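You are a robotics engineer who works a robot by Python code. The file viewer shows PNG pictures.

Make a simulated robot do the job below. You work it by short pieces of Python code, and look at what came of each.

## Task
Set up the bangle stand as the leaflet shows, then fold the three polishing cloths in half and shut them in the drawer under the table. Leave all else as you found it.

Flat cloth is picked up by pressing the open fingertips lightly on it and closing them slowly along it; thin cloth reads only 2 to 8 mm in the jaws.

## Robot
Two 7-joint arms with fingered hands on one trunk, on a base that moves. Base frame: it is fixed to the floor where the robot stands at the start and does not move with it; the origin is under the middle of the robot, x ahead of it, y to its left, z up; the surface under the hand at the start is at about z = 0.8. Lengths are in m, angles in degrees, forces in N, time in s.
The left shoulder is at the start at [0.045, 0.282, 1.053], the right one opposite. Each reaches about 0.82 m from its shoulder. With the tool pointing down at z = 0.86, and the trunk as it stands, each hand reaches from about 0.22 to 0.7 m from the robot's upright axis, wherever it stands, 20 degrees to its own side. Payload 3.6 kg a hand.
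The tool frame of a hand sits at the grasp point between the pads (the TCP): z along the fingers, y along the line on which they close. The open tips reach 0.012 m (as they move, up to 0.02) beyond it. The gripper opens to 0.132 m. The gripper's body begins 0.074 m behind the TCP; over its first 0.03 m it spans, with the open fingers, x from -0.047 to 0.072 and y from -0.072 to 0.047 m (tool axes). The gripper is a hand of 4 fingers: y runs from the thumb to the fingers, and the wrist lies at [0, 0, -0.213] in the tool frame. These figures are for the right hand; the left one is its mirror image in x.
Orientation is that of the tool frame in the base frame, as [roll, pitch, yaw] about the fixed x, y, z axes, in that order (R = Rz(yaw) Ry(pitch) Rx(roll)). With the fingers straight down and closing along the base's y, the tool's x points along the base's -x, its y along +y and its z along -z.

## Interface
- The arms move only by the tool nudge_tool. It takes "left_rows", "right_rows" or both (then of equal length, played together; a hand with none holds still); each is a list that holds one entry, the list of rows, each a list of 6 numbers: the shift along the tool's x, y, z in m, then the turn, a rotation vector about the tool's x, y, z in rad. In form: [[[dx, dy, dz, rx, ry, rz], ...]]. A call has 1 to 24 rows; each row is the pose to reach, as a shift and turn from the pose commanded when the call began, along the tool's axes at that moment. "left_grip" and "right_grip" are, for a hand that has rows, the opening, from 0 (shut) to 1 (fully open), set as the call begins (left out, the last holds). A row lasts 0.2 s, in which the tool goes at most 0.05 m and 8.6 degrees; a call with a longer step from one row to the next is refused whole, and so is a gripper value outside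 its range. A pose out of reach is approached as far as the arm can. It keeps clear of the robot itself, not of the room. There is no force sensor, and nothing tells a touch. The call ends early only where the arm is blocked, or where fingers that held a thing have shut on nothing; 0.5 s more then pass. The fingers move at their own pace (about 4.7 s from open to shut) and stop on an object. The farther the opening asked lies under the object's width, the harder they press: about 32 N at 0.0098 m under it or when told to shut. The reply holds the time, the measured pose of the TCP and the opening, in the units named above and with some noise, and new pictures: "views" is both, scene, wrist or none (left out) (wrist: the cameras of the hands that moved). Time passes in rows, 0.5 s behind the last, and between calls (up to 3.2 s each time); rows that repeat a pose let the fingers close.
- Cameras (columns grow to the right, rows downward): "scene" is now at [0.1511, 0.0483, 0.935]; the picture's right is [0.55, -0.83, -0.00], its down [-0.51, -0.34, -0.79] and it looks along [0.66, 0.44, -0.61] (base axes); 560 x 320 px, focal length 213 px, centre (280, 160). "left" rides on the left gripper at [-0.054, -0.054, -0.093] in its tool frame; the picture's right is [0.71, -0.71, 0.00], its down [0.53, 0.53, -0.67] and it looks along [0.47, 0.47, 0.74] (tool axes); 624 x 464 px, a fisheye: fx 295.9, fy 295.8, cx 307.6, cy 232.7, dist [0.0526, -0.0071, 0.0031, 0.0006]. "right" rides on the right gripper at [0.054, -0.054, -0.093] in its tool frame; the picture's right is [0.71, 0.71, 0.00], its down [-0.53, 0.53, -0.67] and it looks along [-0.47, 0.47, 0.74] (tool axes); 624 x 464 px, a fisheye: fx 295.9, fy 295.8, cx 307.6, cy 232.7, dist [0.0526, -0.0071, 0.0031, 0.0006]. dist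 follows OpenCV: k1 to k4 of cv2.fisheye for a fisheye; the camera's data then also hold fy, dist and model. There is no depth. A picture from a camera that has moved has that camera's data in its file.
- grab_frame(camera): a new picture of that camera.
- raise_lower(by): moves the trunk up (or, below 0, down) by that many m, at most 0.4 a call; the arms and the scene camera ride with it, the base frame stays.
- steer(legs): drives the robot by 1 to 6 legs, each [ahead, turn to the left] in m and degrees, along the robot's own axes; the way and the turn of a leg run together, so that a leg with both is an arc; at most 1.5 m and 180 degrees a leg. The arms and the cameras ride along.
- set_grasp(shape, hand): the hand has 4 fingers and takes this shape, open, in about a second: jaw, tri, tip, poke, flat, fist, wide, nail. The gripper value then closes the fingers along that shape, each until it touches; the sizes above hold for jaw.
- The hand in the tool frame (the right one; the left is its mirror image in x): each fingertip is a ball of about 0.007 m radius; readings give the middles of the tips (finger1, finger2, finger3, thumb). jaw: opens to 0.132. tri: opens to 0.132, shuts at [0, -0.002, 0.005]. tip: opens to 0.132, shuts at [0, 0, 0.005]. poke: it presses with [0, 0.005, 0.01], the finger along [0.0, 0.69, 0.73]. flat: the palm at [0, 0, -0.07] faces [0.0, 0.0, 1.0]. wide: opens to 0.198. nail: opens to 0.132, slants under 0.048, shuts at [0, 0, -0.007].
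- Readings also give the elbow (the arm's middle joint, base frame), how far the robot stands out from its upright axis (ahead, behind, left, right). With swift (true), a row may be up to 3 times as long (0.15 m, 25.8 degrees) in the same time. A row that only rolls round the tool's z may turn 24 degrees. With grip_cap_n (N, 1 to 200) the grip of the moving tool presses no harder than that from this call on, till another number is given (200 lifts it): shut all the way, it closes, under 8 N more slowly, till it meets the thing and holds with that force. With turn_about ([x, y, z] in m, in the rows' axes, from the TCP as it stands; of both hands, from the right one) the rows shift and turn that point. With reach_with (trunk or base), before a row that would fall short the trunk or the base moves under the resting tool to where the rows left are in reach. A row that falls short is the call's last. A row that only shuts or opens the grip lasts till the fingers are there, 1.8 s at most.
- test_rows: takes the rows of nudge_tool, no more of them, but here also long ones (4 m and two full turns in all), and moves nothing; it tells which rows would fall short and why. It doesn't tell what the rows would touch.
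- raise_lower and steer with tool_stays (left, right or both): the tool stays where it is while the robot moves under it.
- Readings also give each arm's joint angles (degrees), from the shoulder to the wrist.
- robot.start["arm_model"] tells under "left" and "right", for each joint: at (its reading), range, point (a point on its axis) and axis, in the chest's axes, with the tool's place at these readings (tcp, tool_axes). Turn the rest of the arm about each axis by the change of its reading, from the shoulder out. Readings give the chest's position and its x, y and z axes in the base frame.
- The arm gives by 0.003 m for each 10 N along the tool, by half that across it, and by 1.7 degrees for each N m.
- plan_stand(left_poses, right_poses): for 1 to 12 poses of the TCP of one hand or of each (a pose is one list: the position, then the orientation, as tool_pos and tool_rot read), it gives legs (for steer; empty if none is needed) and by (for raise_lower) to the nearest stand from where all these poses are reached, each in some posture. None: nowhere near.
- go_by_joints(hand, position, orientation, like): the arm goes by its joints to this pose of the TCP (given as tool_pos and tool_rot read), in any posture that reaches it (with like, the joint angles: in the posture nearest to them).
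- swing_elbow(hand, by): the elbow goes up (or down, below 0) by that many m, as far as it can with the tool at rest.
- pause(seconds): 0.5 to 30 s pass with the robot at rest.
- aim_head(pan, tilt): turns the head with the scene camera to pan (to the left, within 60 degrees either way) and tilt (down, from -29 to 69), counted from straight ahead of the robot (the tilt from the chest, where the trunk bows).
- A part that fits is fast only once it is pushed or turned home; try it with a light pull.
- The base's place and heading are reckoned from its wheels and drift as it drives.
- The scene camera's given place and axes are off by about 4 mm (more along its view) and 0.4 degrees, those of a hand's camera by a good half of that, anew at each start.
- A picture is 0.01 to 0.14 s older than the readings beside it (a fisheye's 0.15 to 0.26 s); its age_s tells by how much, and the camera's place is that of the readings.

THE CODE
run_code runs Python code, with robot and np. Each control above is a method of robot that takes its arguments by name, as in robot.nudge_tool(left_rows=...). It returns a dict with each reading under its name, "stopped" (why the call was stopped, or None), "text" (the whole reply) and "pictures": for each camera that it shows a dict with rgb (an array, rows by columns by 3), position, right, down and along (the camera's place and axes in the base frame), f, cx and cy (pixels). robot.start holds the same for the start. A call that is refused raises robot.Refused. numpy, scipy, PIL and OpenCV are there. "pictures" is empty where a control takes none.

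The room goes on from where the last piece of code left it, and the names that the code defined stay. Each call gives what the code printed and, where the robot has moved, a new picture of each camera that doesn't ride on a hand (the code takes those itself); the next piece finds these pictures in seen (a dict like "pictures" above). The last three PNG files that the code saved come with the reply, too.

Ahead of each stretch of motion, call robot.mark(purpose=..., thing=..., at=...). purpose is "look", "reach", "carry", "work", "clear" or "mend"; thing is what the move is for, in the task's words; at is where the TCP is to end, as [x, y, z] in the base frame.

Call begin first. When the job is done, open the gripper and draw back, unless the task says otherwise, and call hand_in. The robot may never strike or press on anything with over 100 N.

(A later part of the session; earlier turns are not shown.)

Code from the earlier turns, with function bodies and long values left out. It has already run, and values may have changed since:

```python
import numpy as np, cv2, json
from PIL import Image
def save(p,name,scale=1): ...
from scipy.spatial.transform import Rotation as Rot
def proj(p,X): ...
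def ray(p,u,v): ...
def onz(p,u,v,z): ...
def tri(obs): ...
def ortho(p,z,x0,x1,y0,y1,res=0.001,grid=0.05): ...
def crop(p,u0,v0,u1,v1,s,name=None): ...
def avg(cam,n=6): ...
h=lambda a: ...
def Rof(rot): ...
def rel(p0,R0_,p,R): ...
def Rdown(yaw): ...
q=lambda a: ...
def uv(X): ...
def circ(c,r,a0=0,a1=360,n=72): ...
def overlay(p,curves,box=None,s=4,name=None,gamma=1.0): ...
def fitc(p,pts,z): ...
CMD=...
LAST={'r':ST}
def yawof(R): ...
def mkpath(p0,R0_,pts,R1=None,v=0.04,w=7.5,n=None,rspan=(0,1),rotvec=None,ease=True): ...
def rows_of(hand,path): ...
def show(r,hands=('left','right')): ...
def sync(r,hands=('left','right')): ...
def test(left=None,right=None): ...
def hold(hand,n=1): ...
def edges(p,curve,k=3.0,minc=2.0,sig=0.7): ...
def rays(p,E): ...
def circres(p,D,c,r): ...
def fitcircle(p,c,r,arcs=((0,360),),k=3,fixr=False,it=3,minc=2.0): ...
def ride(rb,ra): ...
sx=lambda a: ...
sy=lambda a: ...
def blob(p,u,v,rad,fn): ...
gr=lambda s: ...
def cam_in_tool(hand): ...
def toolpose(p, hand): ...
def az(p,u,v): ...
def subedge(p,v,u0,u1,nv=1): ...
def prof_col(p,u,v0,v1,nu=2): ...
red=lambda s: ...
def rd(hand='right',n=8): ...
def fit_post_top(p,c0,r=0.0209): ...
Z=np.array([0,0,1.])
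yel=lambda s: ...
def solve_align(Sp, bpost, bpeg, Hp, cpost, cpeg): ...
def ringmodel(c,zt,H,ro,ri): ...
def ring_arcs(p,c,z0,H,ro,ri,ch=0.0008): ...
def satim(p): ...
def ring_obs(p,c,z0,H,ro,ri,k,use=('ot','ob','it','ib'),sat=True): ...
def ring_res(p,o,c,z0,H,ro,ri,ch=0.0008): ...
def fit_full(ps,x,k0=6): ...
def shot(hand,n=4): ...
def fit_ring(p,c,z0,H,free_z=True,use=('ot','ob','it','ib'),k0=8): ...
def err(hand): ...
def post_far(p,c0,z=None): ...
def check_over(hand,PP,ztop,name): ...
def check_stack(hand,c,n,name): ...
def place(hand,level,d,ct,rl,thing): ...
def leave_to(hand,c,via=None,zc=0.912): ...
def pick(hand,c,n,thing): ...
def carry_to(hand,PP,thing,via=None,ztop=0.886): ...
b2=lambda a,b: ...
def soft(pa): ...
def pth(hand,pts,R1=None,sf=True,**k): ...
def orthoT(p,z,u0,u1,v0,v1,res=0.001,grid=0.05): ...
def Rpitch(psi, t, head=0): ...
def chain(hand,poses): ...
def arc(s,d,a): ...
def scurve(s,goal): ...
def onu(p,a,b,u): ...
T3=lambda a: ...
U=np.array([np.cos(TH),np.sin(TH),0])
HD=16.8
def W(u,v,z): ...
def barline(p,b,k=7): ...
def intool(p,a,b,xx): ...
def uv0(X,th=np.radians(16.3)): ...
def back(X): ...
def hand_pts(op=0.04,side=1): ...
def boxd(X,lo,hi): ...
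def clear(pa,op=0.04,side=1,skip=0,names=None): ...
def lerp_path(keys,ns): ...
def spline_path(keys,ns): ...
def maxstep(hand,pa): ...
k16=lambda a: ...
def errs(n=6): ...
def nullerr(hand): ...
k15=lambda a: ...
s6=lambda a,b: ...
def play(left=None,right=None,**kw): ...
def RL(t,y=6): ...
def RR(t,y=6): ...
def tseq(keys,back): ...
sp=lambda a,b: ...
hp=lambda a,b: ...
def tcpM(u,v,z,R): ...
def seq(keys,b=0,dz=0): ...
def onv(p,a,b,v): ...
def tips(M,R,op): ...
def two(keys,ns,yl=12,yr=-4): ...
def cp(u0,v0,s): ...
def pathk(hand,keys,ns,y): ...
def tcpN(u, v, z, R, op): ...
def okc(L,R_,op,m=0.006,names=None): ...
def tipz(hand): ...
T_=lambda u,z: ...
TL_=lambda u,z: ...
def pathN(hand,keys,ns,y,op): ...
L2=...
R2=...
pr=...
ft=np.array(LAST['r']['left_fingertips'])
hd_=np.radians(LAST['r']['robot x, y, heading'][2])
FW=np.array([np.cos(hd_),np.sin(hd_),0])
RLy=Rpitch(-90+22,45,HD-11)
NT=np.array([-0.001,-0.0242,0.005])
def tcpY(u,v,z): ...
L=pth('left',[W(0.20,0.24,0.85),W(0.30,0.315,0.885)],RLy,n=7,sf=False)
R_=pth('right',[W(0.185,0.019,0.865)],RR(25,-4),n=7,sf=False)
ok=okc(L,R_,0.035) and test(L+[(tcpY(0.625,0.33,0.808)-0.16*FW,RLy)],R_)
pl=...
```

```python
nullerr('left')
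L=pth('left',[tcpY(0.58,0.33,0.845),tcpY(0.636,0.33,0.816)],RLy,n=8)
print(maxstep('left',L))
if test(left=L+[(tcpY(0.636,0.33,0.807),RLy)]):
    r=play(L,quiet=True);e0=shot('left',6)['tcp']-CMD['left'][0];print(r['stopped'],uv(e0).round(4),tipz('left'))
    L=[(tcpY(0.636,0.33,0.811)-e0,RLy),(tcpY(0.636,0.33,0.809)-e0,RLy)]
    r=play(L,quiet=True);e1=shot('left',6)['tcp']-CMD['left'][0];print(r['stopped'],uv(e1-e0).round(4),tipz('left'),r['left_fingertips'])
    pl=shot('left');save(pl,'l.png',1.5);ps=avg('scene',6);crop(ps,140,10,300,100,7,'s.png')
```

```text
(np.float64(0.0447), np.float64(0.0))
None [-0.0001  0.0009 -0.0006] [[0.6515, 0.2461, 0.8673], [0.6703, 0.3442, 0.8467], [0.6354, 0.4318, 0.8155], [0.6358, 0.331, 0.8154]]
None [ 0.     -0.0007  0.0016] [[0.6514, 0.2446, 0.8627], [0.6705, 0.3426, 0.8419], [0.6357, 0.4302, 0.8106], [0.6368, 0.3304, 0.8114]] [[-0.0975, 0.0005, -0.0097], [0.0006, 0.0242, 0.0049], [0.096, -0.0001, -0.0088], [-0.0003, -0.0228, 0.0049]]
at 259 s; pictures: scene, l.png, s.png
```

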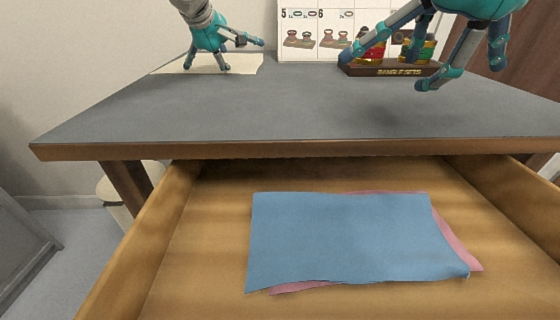

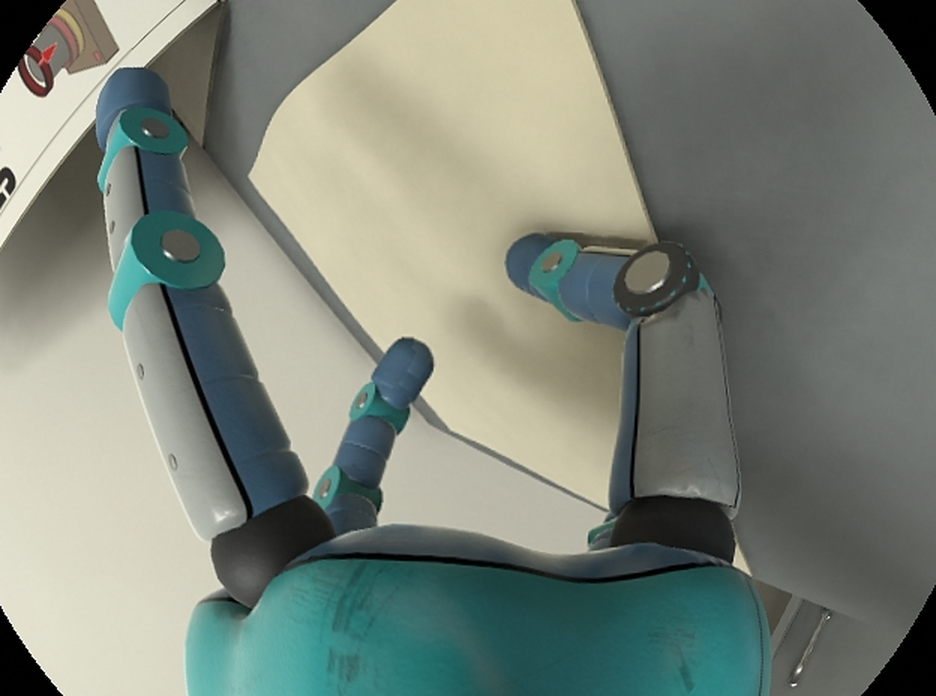

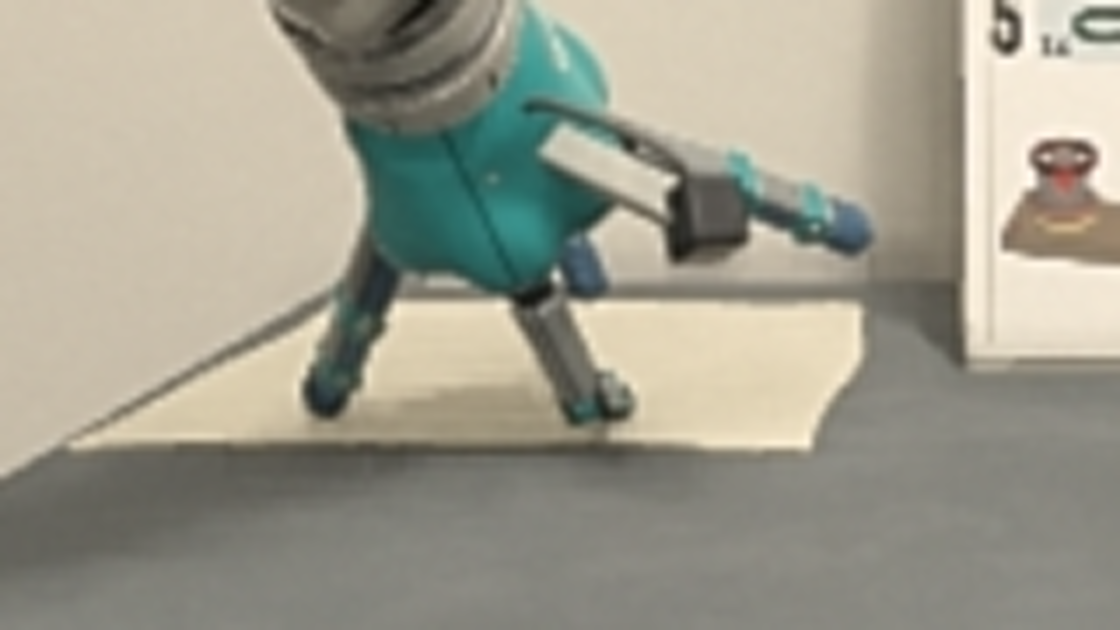

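```python
robot.mark(purpose='carry',thing='yellow polishing cloth',at=[float(a) for a in tcpY(0.47,0.33,0.81)])
def edgeY(pl,z=0.806):
    im=orthoT(pl,z,0.2,0.9,0.2,0.56,0.001);return im
pl0=pl
L=pth('left',[CMD['left'][0]-0.05*U],n=6,sf=False)
r=play(L,quiet=True);e1=shot('left',6)['tcp']-CMD['left'][0];print(r['stopped'],uv(e1-e0).round(4),tipz('left'),r['left_fingertips'])
pl=shot('left');save(pl,'l.png',1.5);ps=avg('scene',6);crop(ps,140,10,300,100,7,'s.png')
Image.fromarray(np.hstack([edgeY(pl0),edgeY(pl)])).save('o.png')
```

```text
None [ 0.0004 -0.0004  0.0024] [[0.6018, 0.2447, 0.8631], [0.6208, 0.3428, 0.8428], [0.5861, 0.4306, 0.8116], [0.5873, 0.3307, 0.8121]] [[-0.0975, 0.0005, -0.0097], [0.0006, 0.0242, 0.0049], [0.096, -0.0001, -0.0088], [-0.0003, -0.0228, 0.0049]]
at 260 s; pictures: scene, l.png, s.png, o.png
```

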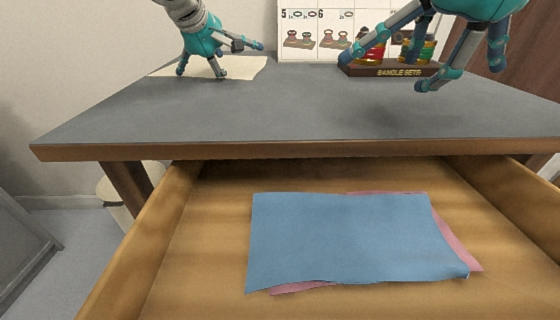

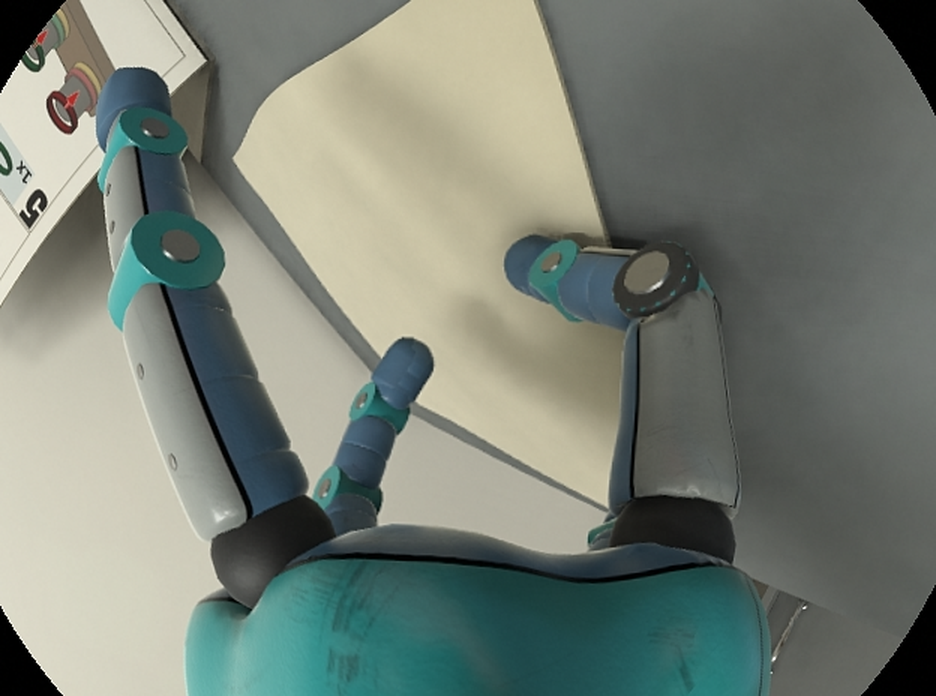

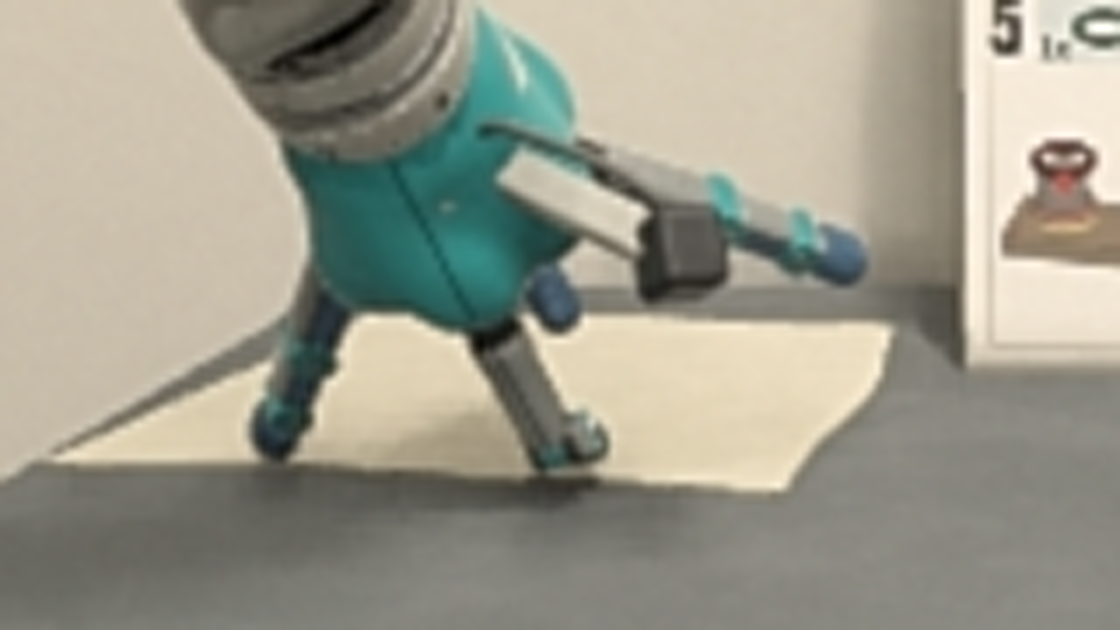

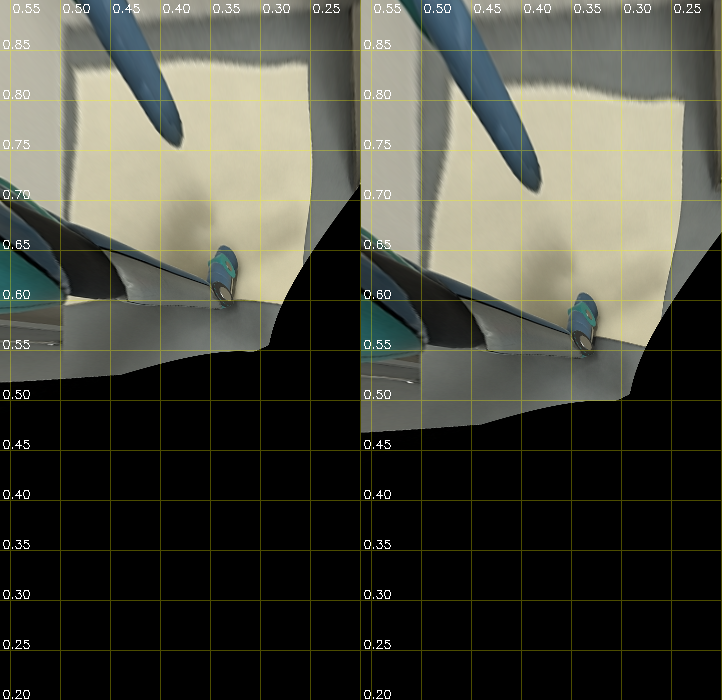

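```python
RLy=Rpitch(-90+14,45,HD-6)
L=[(tcpY(0.592,0.338,0.817)-e0,Rpitch(-90+19,45,HD-9)),(tcpY(0.618,0.368,0.820)-e0,RLy),(tcpY(0.628,0.378,0.815)-e0,RLy),(tcpY(0.628,0.378,0.8100)-e0,RLy)]
L[0]=(CMD['left'][0]+W(0.004,0.008,0.008),L[0][1])
L+=[(tcpY(u,0.378,0.8100)-e0,RLy) for u in (0.622,0.60,0.568,0.536,0.504,0.478,0.466)]
print(maxstep('left',L))
if test(left=L):
    r=play(L,quiet=True);e1=shot('left',6)['tcp']-CMD['left'][0];print(r['stopped'],uv(e1-e0).round(4),tipz('left'),r['left_fingertips'])
    pl=shot('left');save(pl,'l.png',1.5);ps=avg('scene',6);crop(ps,100,10,300,130,6,'s.png')
    Image.fromarray(np.hstack([edgeY(ps,0.808),edgeY(pl)])).save('o.png')
```

```text
(np.float64(0.0396), np.float64(3.6))
None [-0.0005 -0.0015  0.0007] [[0.4795, 0.2869, 0.8544], [0.4996, 0.3863, 0.8438], [0.466, 0.4769, 0.8205], [0.4665, 0.3775, 0.8116]] [[-0.0975, 0.0005, -0.0097], [0.0006, 0.0242, 0.0049], [0.096, -0.0001, -0.0088], [-0.0003, -0.0228, 0.0049]]
at 264 s; pictures: scene, l.png, s.png, o.png
```

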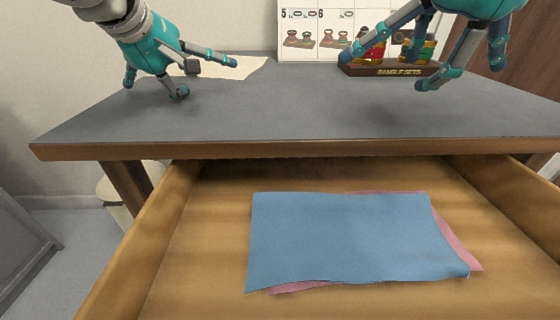

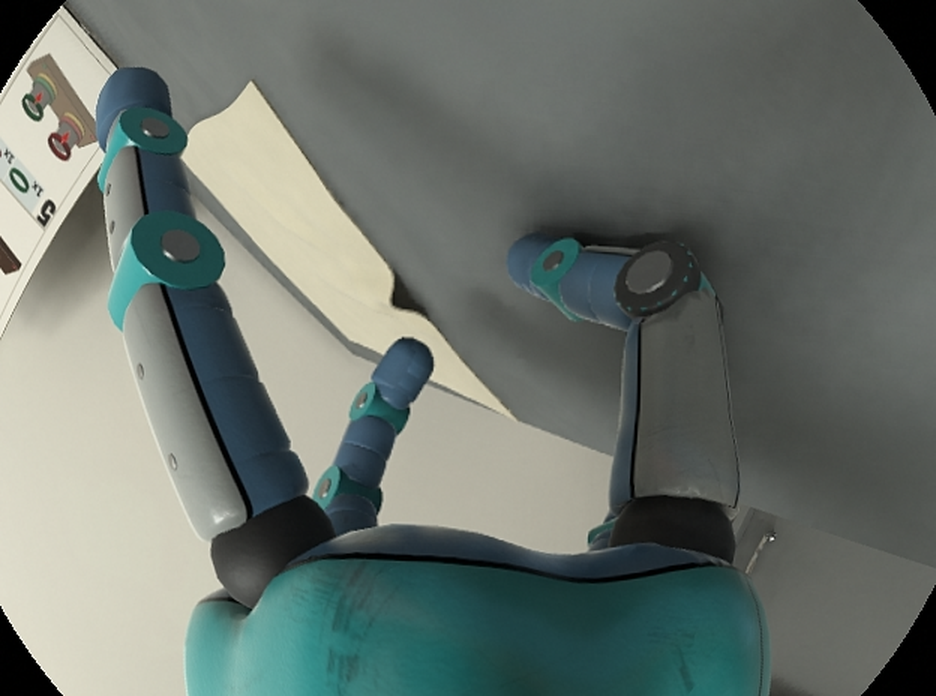

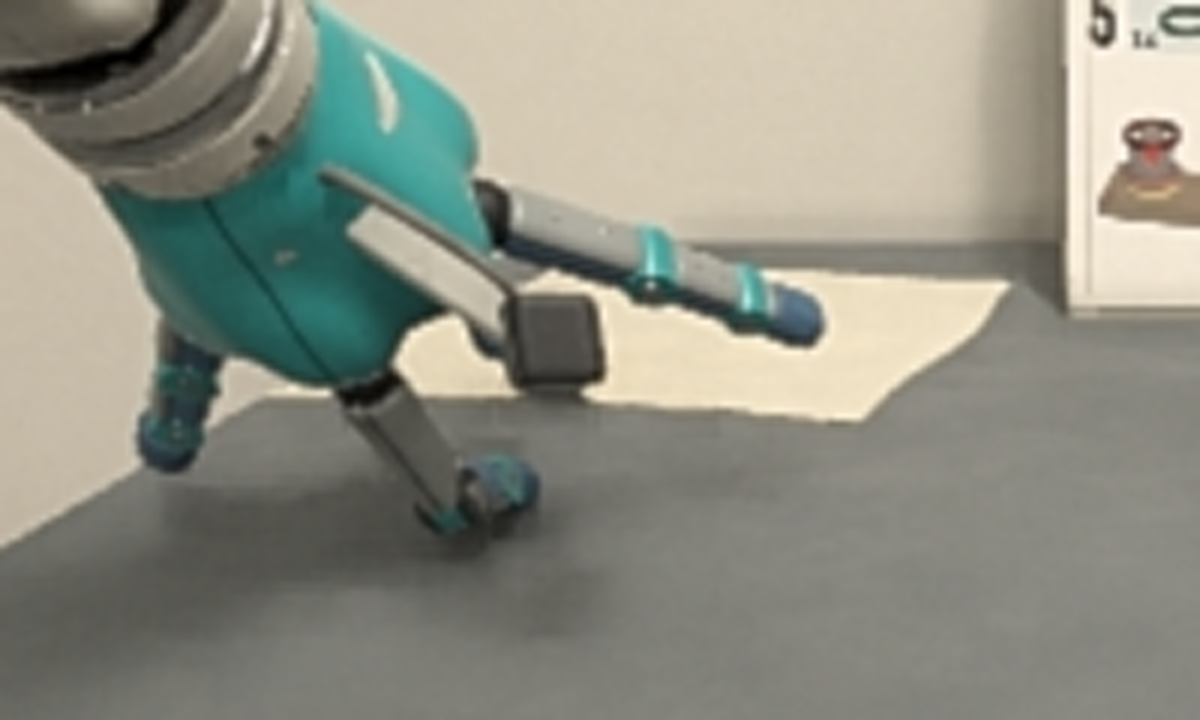

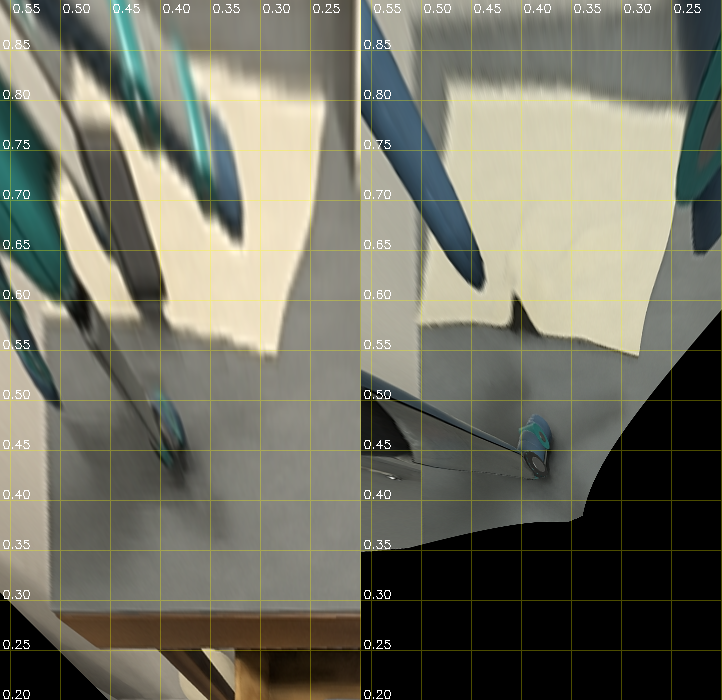

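```python
pl=shot('left',10);crop(pl,230,150,330,260,10,'l.png')
for q in [(393,270),(393,303),(420,314),(440,335),(250,82),(517,420)]: print(q,uv(onz(pl,*hp(*q),0.806)).round(4),uv(onu(pl,*hp(*q),0.57)).round(4))
for u in (0.575,0.59):
  for t in (0,4,8,12):
    R=Rpitch(7,t,HD);print('u',u,'t',t);ok=test(left=[(W(0.52,0.39,0.86),Rpitch(-35,22,HD)),(W(u,0.40,0.85),R),(W(u,0.40,0.816),R)]);print(ok)
```

```text
(393, 270) [0.5647 0.3807 0.806 ] [0.57   0.3823 0.8042]
(393, 303) [0.6013 0.4045 0.806 ] [0.57   0.3933 0.8149]
(420, 314) [0.5784 0.411  0.806 ] [0.57   0.4074 0.8087]
(440, 335) [0.5768 0.4266 0.806 ] [0.57   0.4231 0.8082]
(250, 82) [0.5461 0.2829 0.806 ] [0.57   0.2768 0.7969]
(517, 420) [0.5755 0.5032 0.806 ] [0.57   0.4982 0.8078]
u 0.575 t 0
left hand would fall short: row 2, 3 (row 2: the arm is stretched; short by 0.02 m and 16.0 degrees; no clear posture reaches the last pose from here; it does with the base 0.1 m ahead and 0.0 to the left; it does with the tool turned by [12.0, -27.0, 0.0] degrees about the base axes; with reach_with the robot looks for a place from which the rows are in reach)
left fingertips at the last pose, as now bent (base frame): [[0.524, 0.589, 0.825], [0.426, 0.572, 0.81], [0.348, 0.511, 0.824], [0.445, 0.529, 0.81]]
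False
u 0.575 t 4
left hand would fall short: row 2, 3 (row 2: the arm is stretched; short by 0.015 m and 12.0 degrees; no clear posture reaches the last pose from here; it does with the base 0.1 m ahead and 0.0 to the left; it does with the tool turned by [12.0, -27.0, 0.0] degrees about the base axes; with reach_with the robot looks for a place from which the rows are in reach)
left fingertips at the last pose, as now bent (base frame): [[0.523, 0.589, 0.832], [0.426, 0.572, 0.81], [0.347, 0.511, 0.818], [0.445, 0.529, 0.81]]
False
u 0.575 t 8
left hand would fall short: row 2, 3 (row 2: the arm is stretched; short by 0.008 m and 6.0 degrees; the last pose is in reach with the trunk moved by -0.1 m; with reach_with the robot looks for a place from which the rows are in reach)
left fingertips at the last pose, as now bent (base frame): [[0.522, 0.589, 0.838], [0.426, 0.572, 0.81], [0.347, 0.511, 0.811], [0.445, 0.529, 0.811]]
False
u 0.575 t 12
True
u 0.59 t 0
left hand would fall short: row 2, 3 (row 2: the arm is stretched; short by 0.029 m and 19.0 degrees; no clear posture reaches the last pose from here; it does with the base 0.1 m ahead and 0.0 to the left and the trunk moved by -0.15; with reach_with the robot looks for a place from which the rows are in reach)
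left fingertips at the last pose, as now bent (base frame): [[0.538, 0.594, 0.825], [0.44, 0.576, 0.81], [0.362, 0.516, 0.824], [0.459, 0.533, 0.81]]
False
u 0.59 t 4
left hand would fall short: row 2, 3 (row 2: the arm is stretched; short by 0.024 m and 16.0 degrees; no clear posture reaches the last pose from here; it does with the base 0.1 m ahead and 0.0 to the left; it does with the tool turned by [12.0, -27.0, 0.0] degrees about the base axes; with reach_with the robot looks for a place from which the rows are in reach)
left fingertips at the last pose, as now bent (base frame): [[0.538, 0.593, 0.832], [0.44, 0.576, 0.81], [0.361, 0.515, 0.818], [0.459, 0.533, 0.81]]
False
u 0.59 t 8
left hand would fall short: row 2, 3 (row 2: the arm is stretched; short by 0.018 m and 11.0 degrees; no clear posture reaches the last pose from here; it does with the base 0.1 m ahead and 0.0 to the left; it does with the tool turned by [12.0, -27.0, 1.0] degrees about the base axes; with reach_with the robot looks for a place from which the rows are in reach)
left fingertips at the last pose, as now bent (base frame): [[0.536, 0.593, 0.838], [0.441, 0.576, 0.81], [0.362, 0.515, 0.811], [0.46, 0.533, 0.811]]
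False
u 0.59 t 12
left hand would fall short: row 2, 3 (row 2: the arm is stretched; short by 0.011 m and 6.0 degrees; the last pose is in reach with the trunk moved by -0.1 m; with reach_with the robot looks for a place from which the rows are in reach)
left fingertips at the last pose, as now bent (base frame): [[0.534, 0.592, 0.845], [0.441, 0.577, 0.81], [0.362, 0.516, 0.804], [0.46, 0.534, 0.811]]
False
at 264 s; pictures: scene, l.png
```

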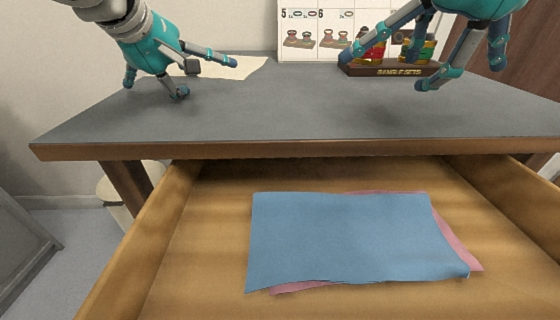

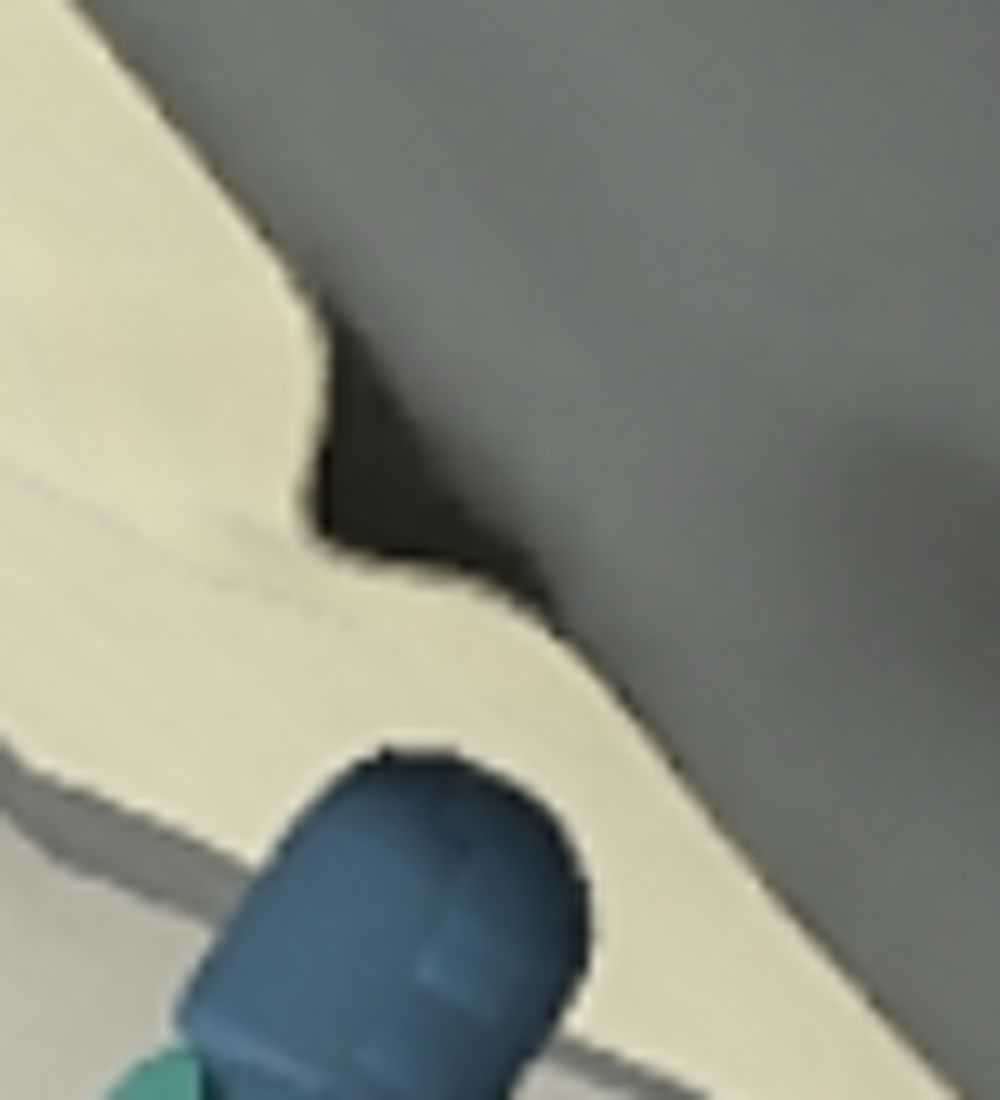

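```python
def virt(pa,leg):
    x,y,h0=LAST['r']['robot x, y, heading'];s0=(x,y,np.radians(h0));s1=arc(s0,*leg)
    Zr=Rot.from_rotvec([0,0,s0[2]-s1[2]]).as_matrix();p0=np.array([x,y,0]);p1=np.array([s1[0],s1[1],0])
    return [(p0+Zr@(p-p1),Zr@R) for p,R in pa]
for leg in ([0.012,-7],[0.012,-9],[0.012,-11]):
  for t in (2,4):
    R=Rpitch(7,t,HD);pa=virt([(W(0.585,0.395,0.85),R),(W(0.585,0.395,0.815),R),(W(0.45,0.385,0.83),R)],leg)
    print(leg,t,test(left=[(W(0.50,0.39,0.86),Rpitch(-35,22,HD))]+pa))
print(LAST['r']['left_joint angles'],LAST['r']["left joints allow a turn about the tool's z of"])
pr=shot('right');save(pr,'r.png',1.5)
```

```text
[0.012, -7] 2 True
[0.012, -7] 4 True
[0.012, -9] 2 True
[0.012, -9] 4 True
[0.012, -11] 2 True
[0.012, -11] 4 True
[80.3, 46.7, -81.1, 104.2, 38.1, -63.5, 93.6] [330.0, -150.0]
at 264 s; pictures: scene, r.png
```

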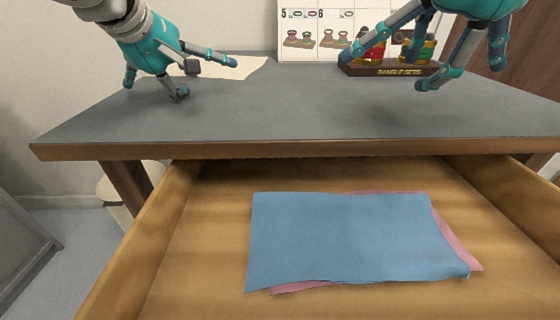

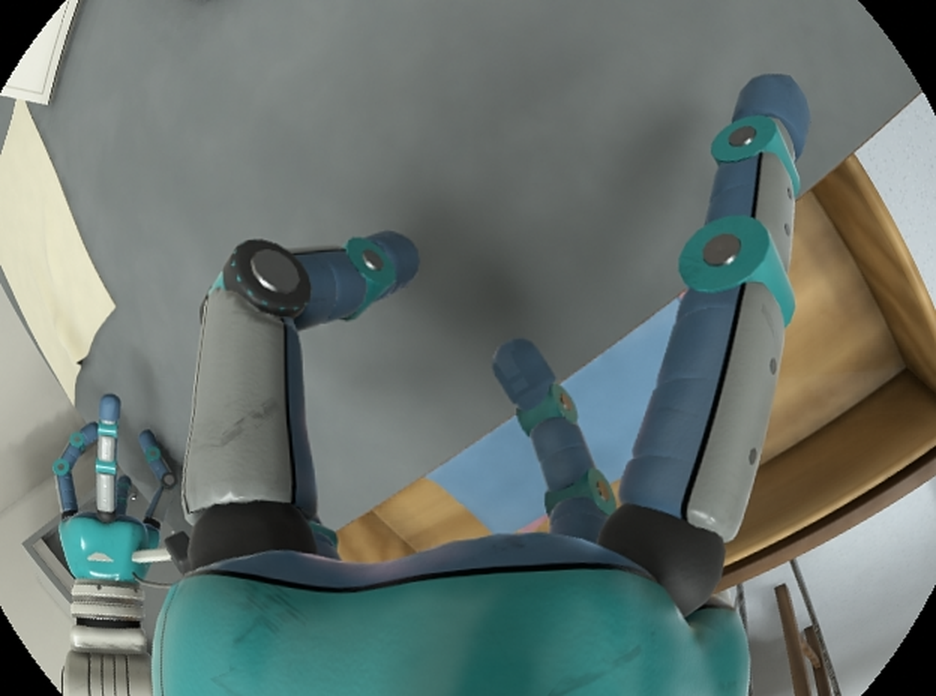

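```python
RLg=Rpitch(-7,3,HD);leg=[0.012,-8]
tgt=virt([(W(0.565,0.393,0.852),RLg)],leg)[0]
print(uv(tgt[0]).round(3))
L=pth('left',[W(0.485,0.405,0.865),tgt[0]],tgt[1],w=8.3,sf=False,rspan=(0.03,1))
print(len(L),maxstep('left',L),clear(L[1:],0.035,-1,names=['table']))
robot.mark(purpose='reach',thing='yellow polishing cloth',at=[float(a) for a in W(0.581,0.392,0.8155)])
if test(left=L):
    r=play(L,quiet=True);print(r['stopped'])
    rb=LAST['r'];ra=robot.steer(legs=[leg]);print(ra['stopped'],ra['robot x, y, heading'],uv(ra['robot x, y, heading'][:2]).round(3));ride(rb,ra);LAST['r']=ra
    print(uv(CMD['left'][0]).round(3),uv(CMD['right'][0]).round(3))
    ps=avg('scene',6);crop(ps,60,0,300,130,5,'s.png');pl=shot('left',6);save(pl,'l.png',1.5)
    Image.fromarray(orthoT(pl,0.806,0.5,0.72,0.26,0.54,0.0003,0.02)).save('o.png')
```

```text
[0.522 0.482 0.852]
14 (np.float64(0.0114), np.float64(8.2)) {'table': (np.float64(0.012), 0)}
None
None [-0.151, 0.185, 13.1] [-0.091  0.221]
[0.567 0.399 0.851] [ 0.33  -0.021  0.865]
at 269 s; pictures: scene, s.png, l.png, o.png
```

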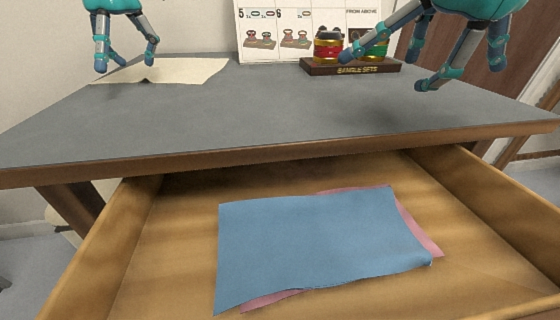

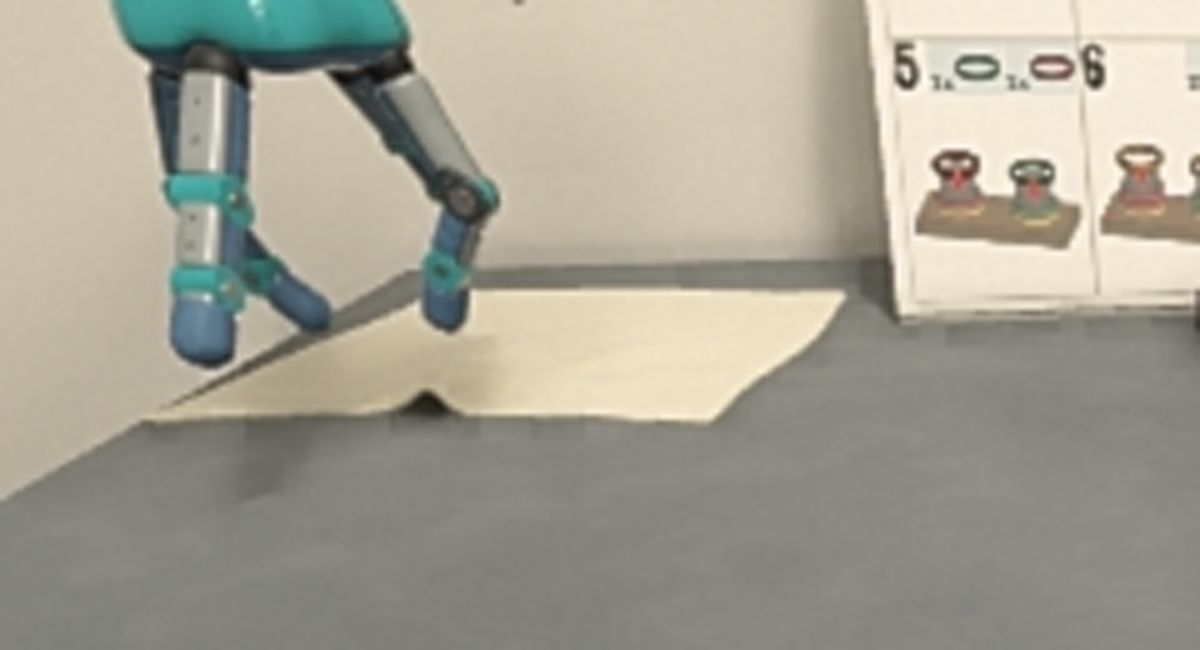

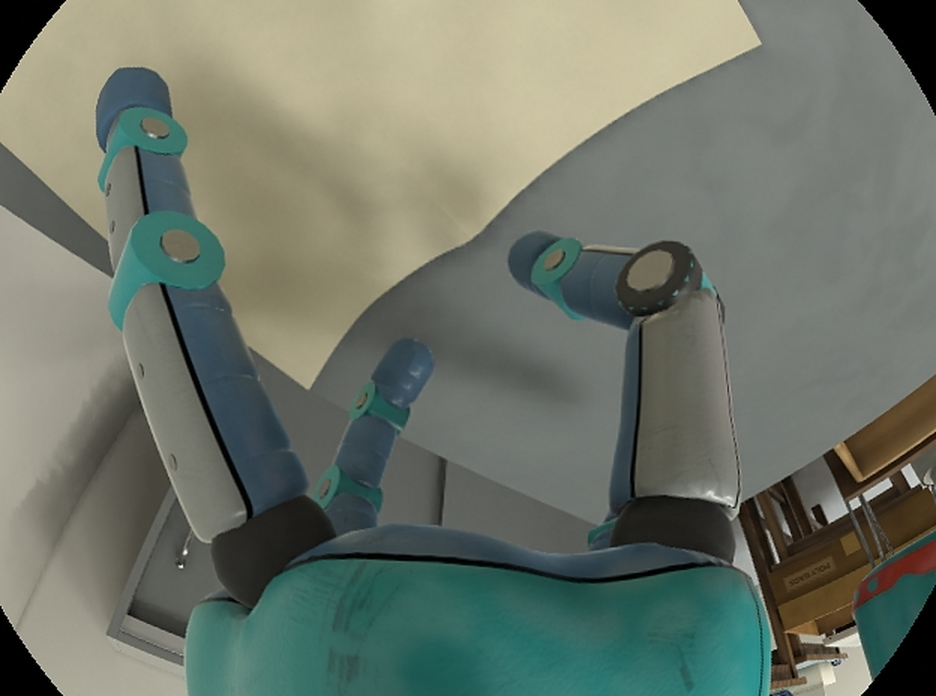

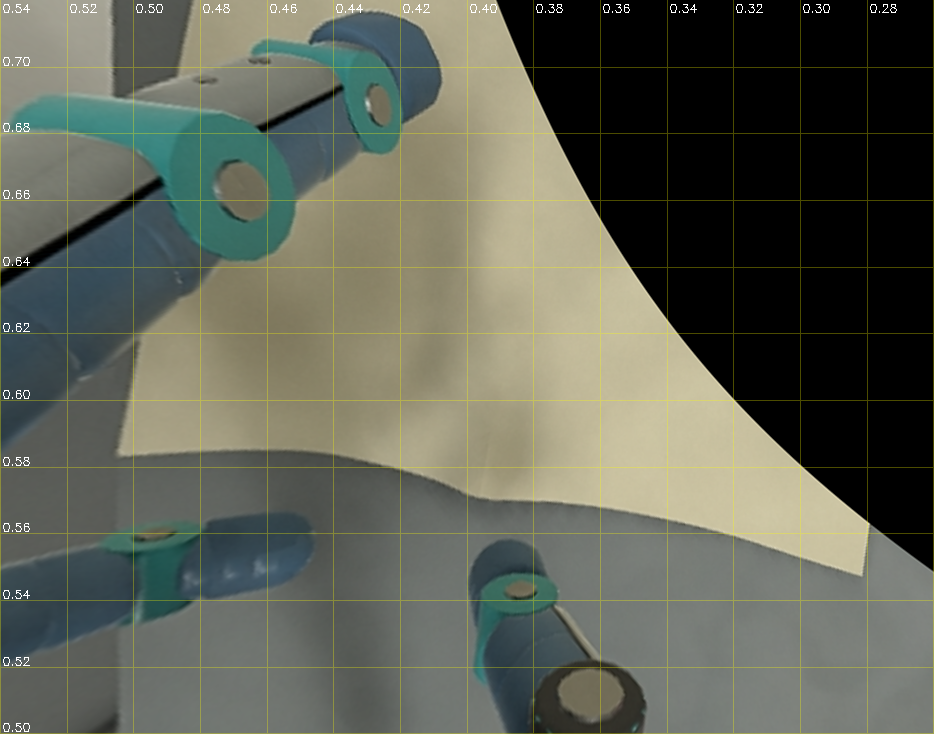

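```python
X,e=tri([(ps,*cp(60,0,5)(428,390)),(pl,*hp(472,240))]);print(uv(X).round(4),e,uv(onz(pl,*hp(472,240),0.816)).round(4))
nullerr('left');RLg=Rpitch(-9,3,HD)
L=pth('left',[W(0.585,0.393,0.835),W(0.587,0.393,0.8205)],RLg,n=5)
if test(left=L+[(W(0.587,0.393,0.814),RLg)]):
    r=play(L,quiet=True);e0=shot('left',6)['tcp']-CMD['left'][0];print(r['stopped'],uv(e0).round(4),tipz('left'))
    L=[(W(0.587,0.393,0.8155)-e0,RLg)]
    r=play(L,quiet=True);e1=shot('left',6)['tcp']-CMD['left'][0];print(r['stopped'],uv(e1-e0).round(4),tipz('left'),r['left_fingertips'])
    pl=shot('left');crop(pl,200,80,440,320,4,'l.png');ps=avg('scene',6);crop(ps,80,30,240,110,7,'s.png')
```

```text
[0.5724 0.3954 0.8174] [[1.8, 0.5], [-2.4, 6.2]] [0.5732 0.3926 0.816 ]
None [-0.0004 -0.0002  0.0004] [[0.6824, 0.3781, 0.8352], [0.5901, 0.4169, 0.8163], [0.4915, 0.4077, 0.8252], [0.5833, 0.3695, 0.8156]]
None [-0.0005  0.0003  0.0014] [[0.6823, 0.3787, 0.8314], [0.5899, 0.4173, 0.8122], [0.4913, 0.408, 0.821], [0.5832, 0.37, 0.8116]] [[-0.0975, 0.0005, -0.0097], [0.0006, 0.0242, 0.0049], [0.096, -0.0001, -0.0088], [-0.0001, -0.0236, 0.0051]]
at 270 s; pictures: scene, l.png, s.png
```

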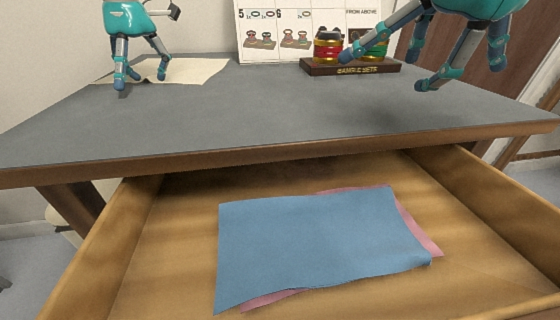

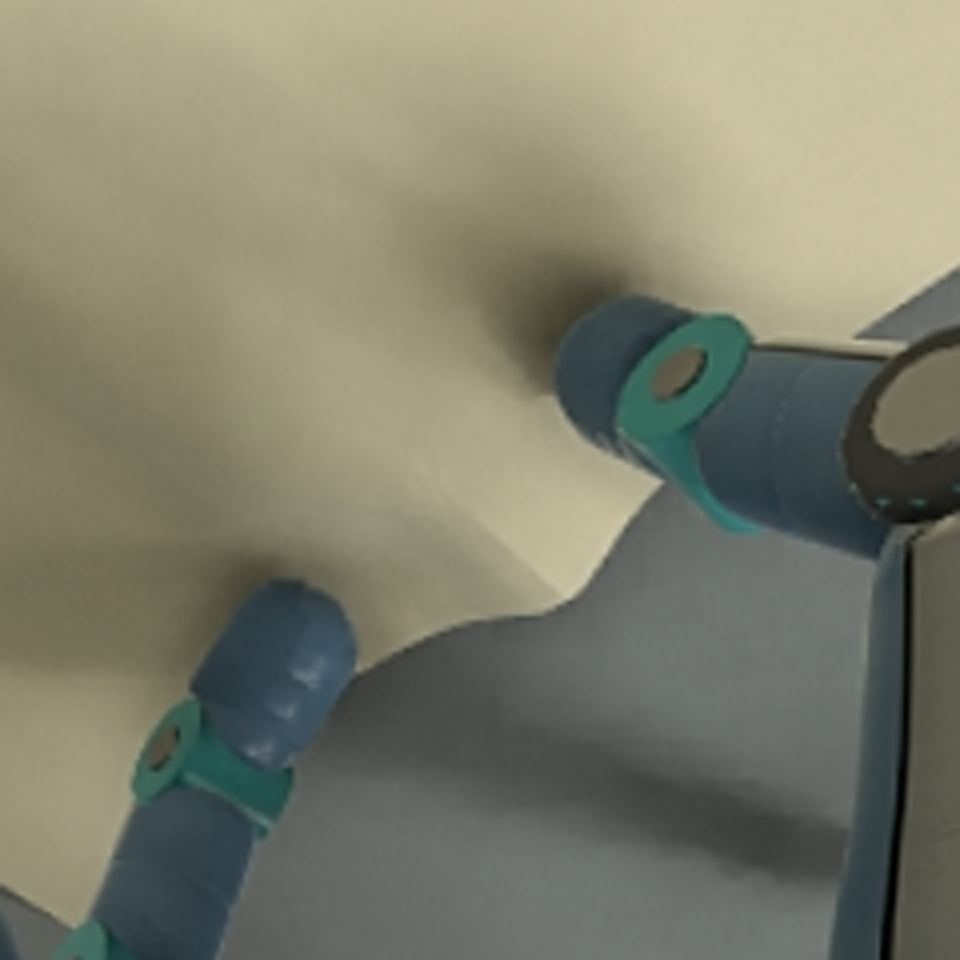

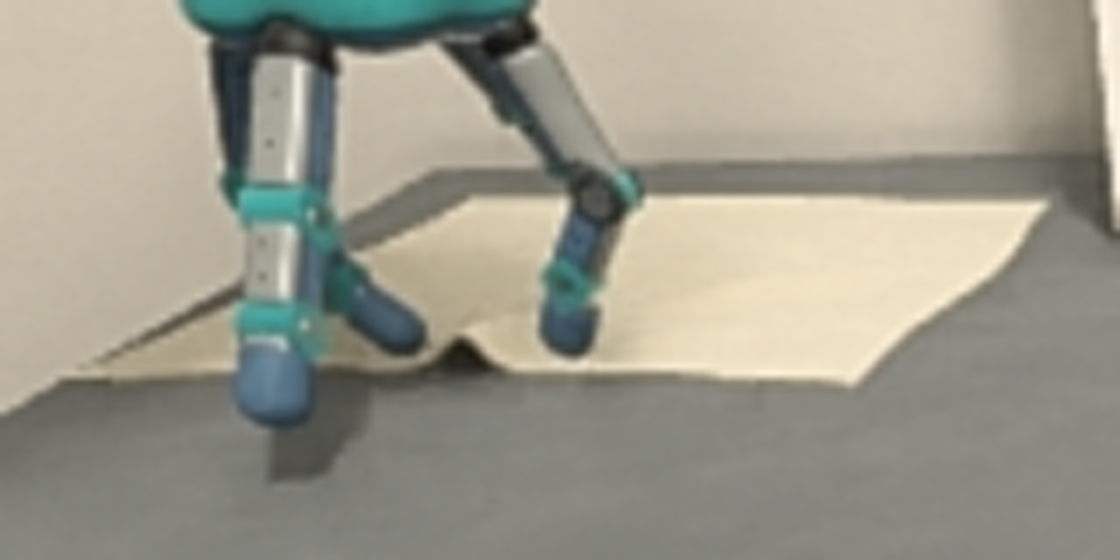

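```python
p0=CMD['left'][0].copy()
L=[(p0,RLg)]*6+[(p0+0.001*Z,RLg),(p0+0.003*Z,RLg),(p0+W(-0.003,0,0.009),RLg)]
r=play(L,lg=0,quiet=True,grip_cap_n=12);print(r['stopped'],r['left_grip_width'],r['left_fingertips'],tipz('left'))
pl=shot('left');save(pl,'l.png',1.5);ps=avg('scene',6);crop(ps,80,30,240,110,7,'s.png')
```

```text
None 0.0137 [[-0.0757, 0.0002, 0.0035], [-0.0005, -0.0011, 0.001], [0.0764, 0.0001, 0.0036], [-0.0003, -0.0142, 0.0016]] [[0.6592, 0.3819, 0.8241], [0.5846, 0.3923, 0.8231], [0.509, 0.4054, 0.8169], [0.5824, 0.3794, 0.8223]]
at 274 s; pictures: scene, l.png, s.png
```

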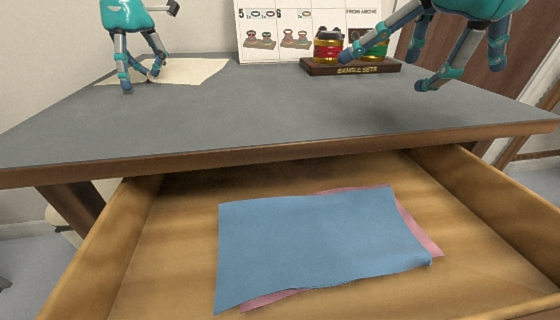

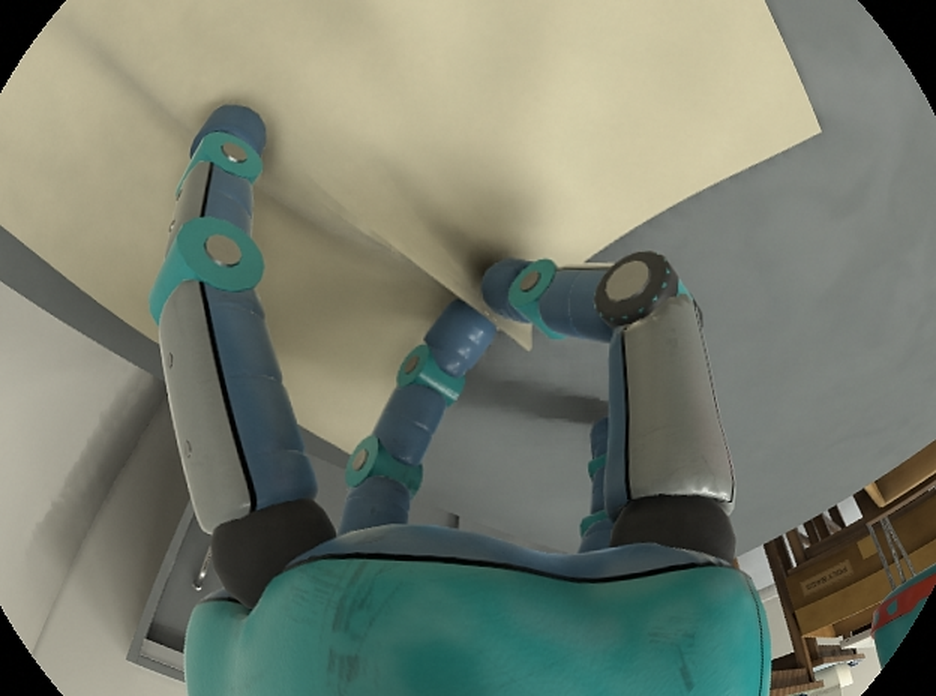

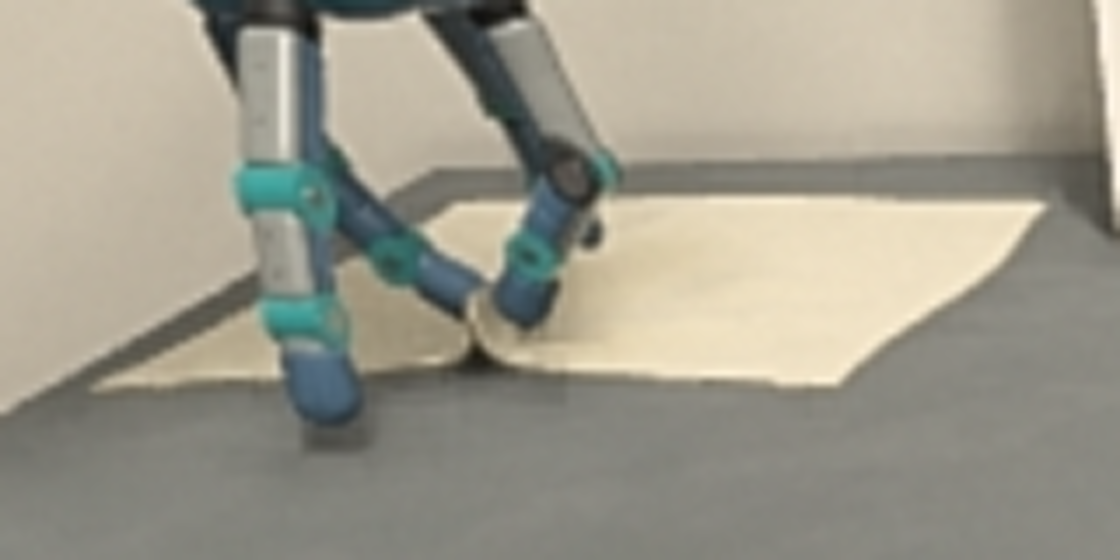

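```python
RLg2=Rpitch(0,0,HD)
L=pth('left',[W(0.55,0.392,0.828),W(0.42,0.391,0.827),W(0.287,0.391,0.827)],RLg2,v=0.028,rspan=(0,0.5))
print(len(L),maxstep('left',L))
if test(left=L+[(W(0.27,0.391,0.827),RLg2)]):
    robot.mark(purpose='carry',thing='yellow polishing cloth',at=[float(a) for a in L[-1][0]])
    r=play(L,quiet=True);print(r['stopped'],r['left_grip_width'],err('left'))
    pl=shot('left');save(pl,'l.png',1.5);ps=avg('scene',6);save(ps,'s.png',2)
```

```text
15 (np.float64(0.0261), np.float64(1.7))
None 0.0137 [-0.0002 -0.0004  0.0009]
at 278 s; pictures: scene, l.png, s.png
```

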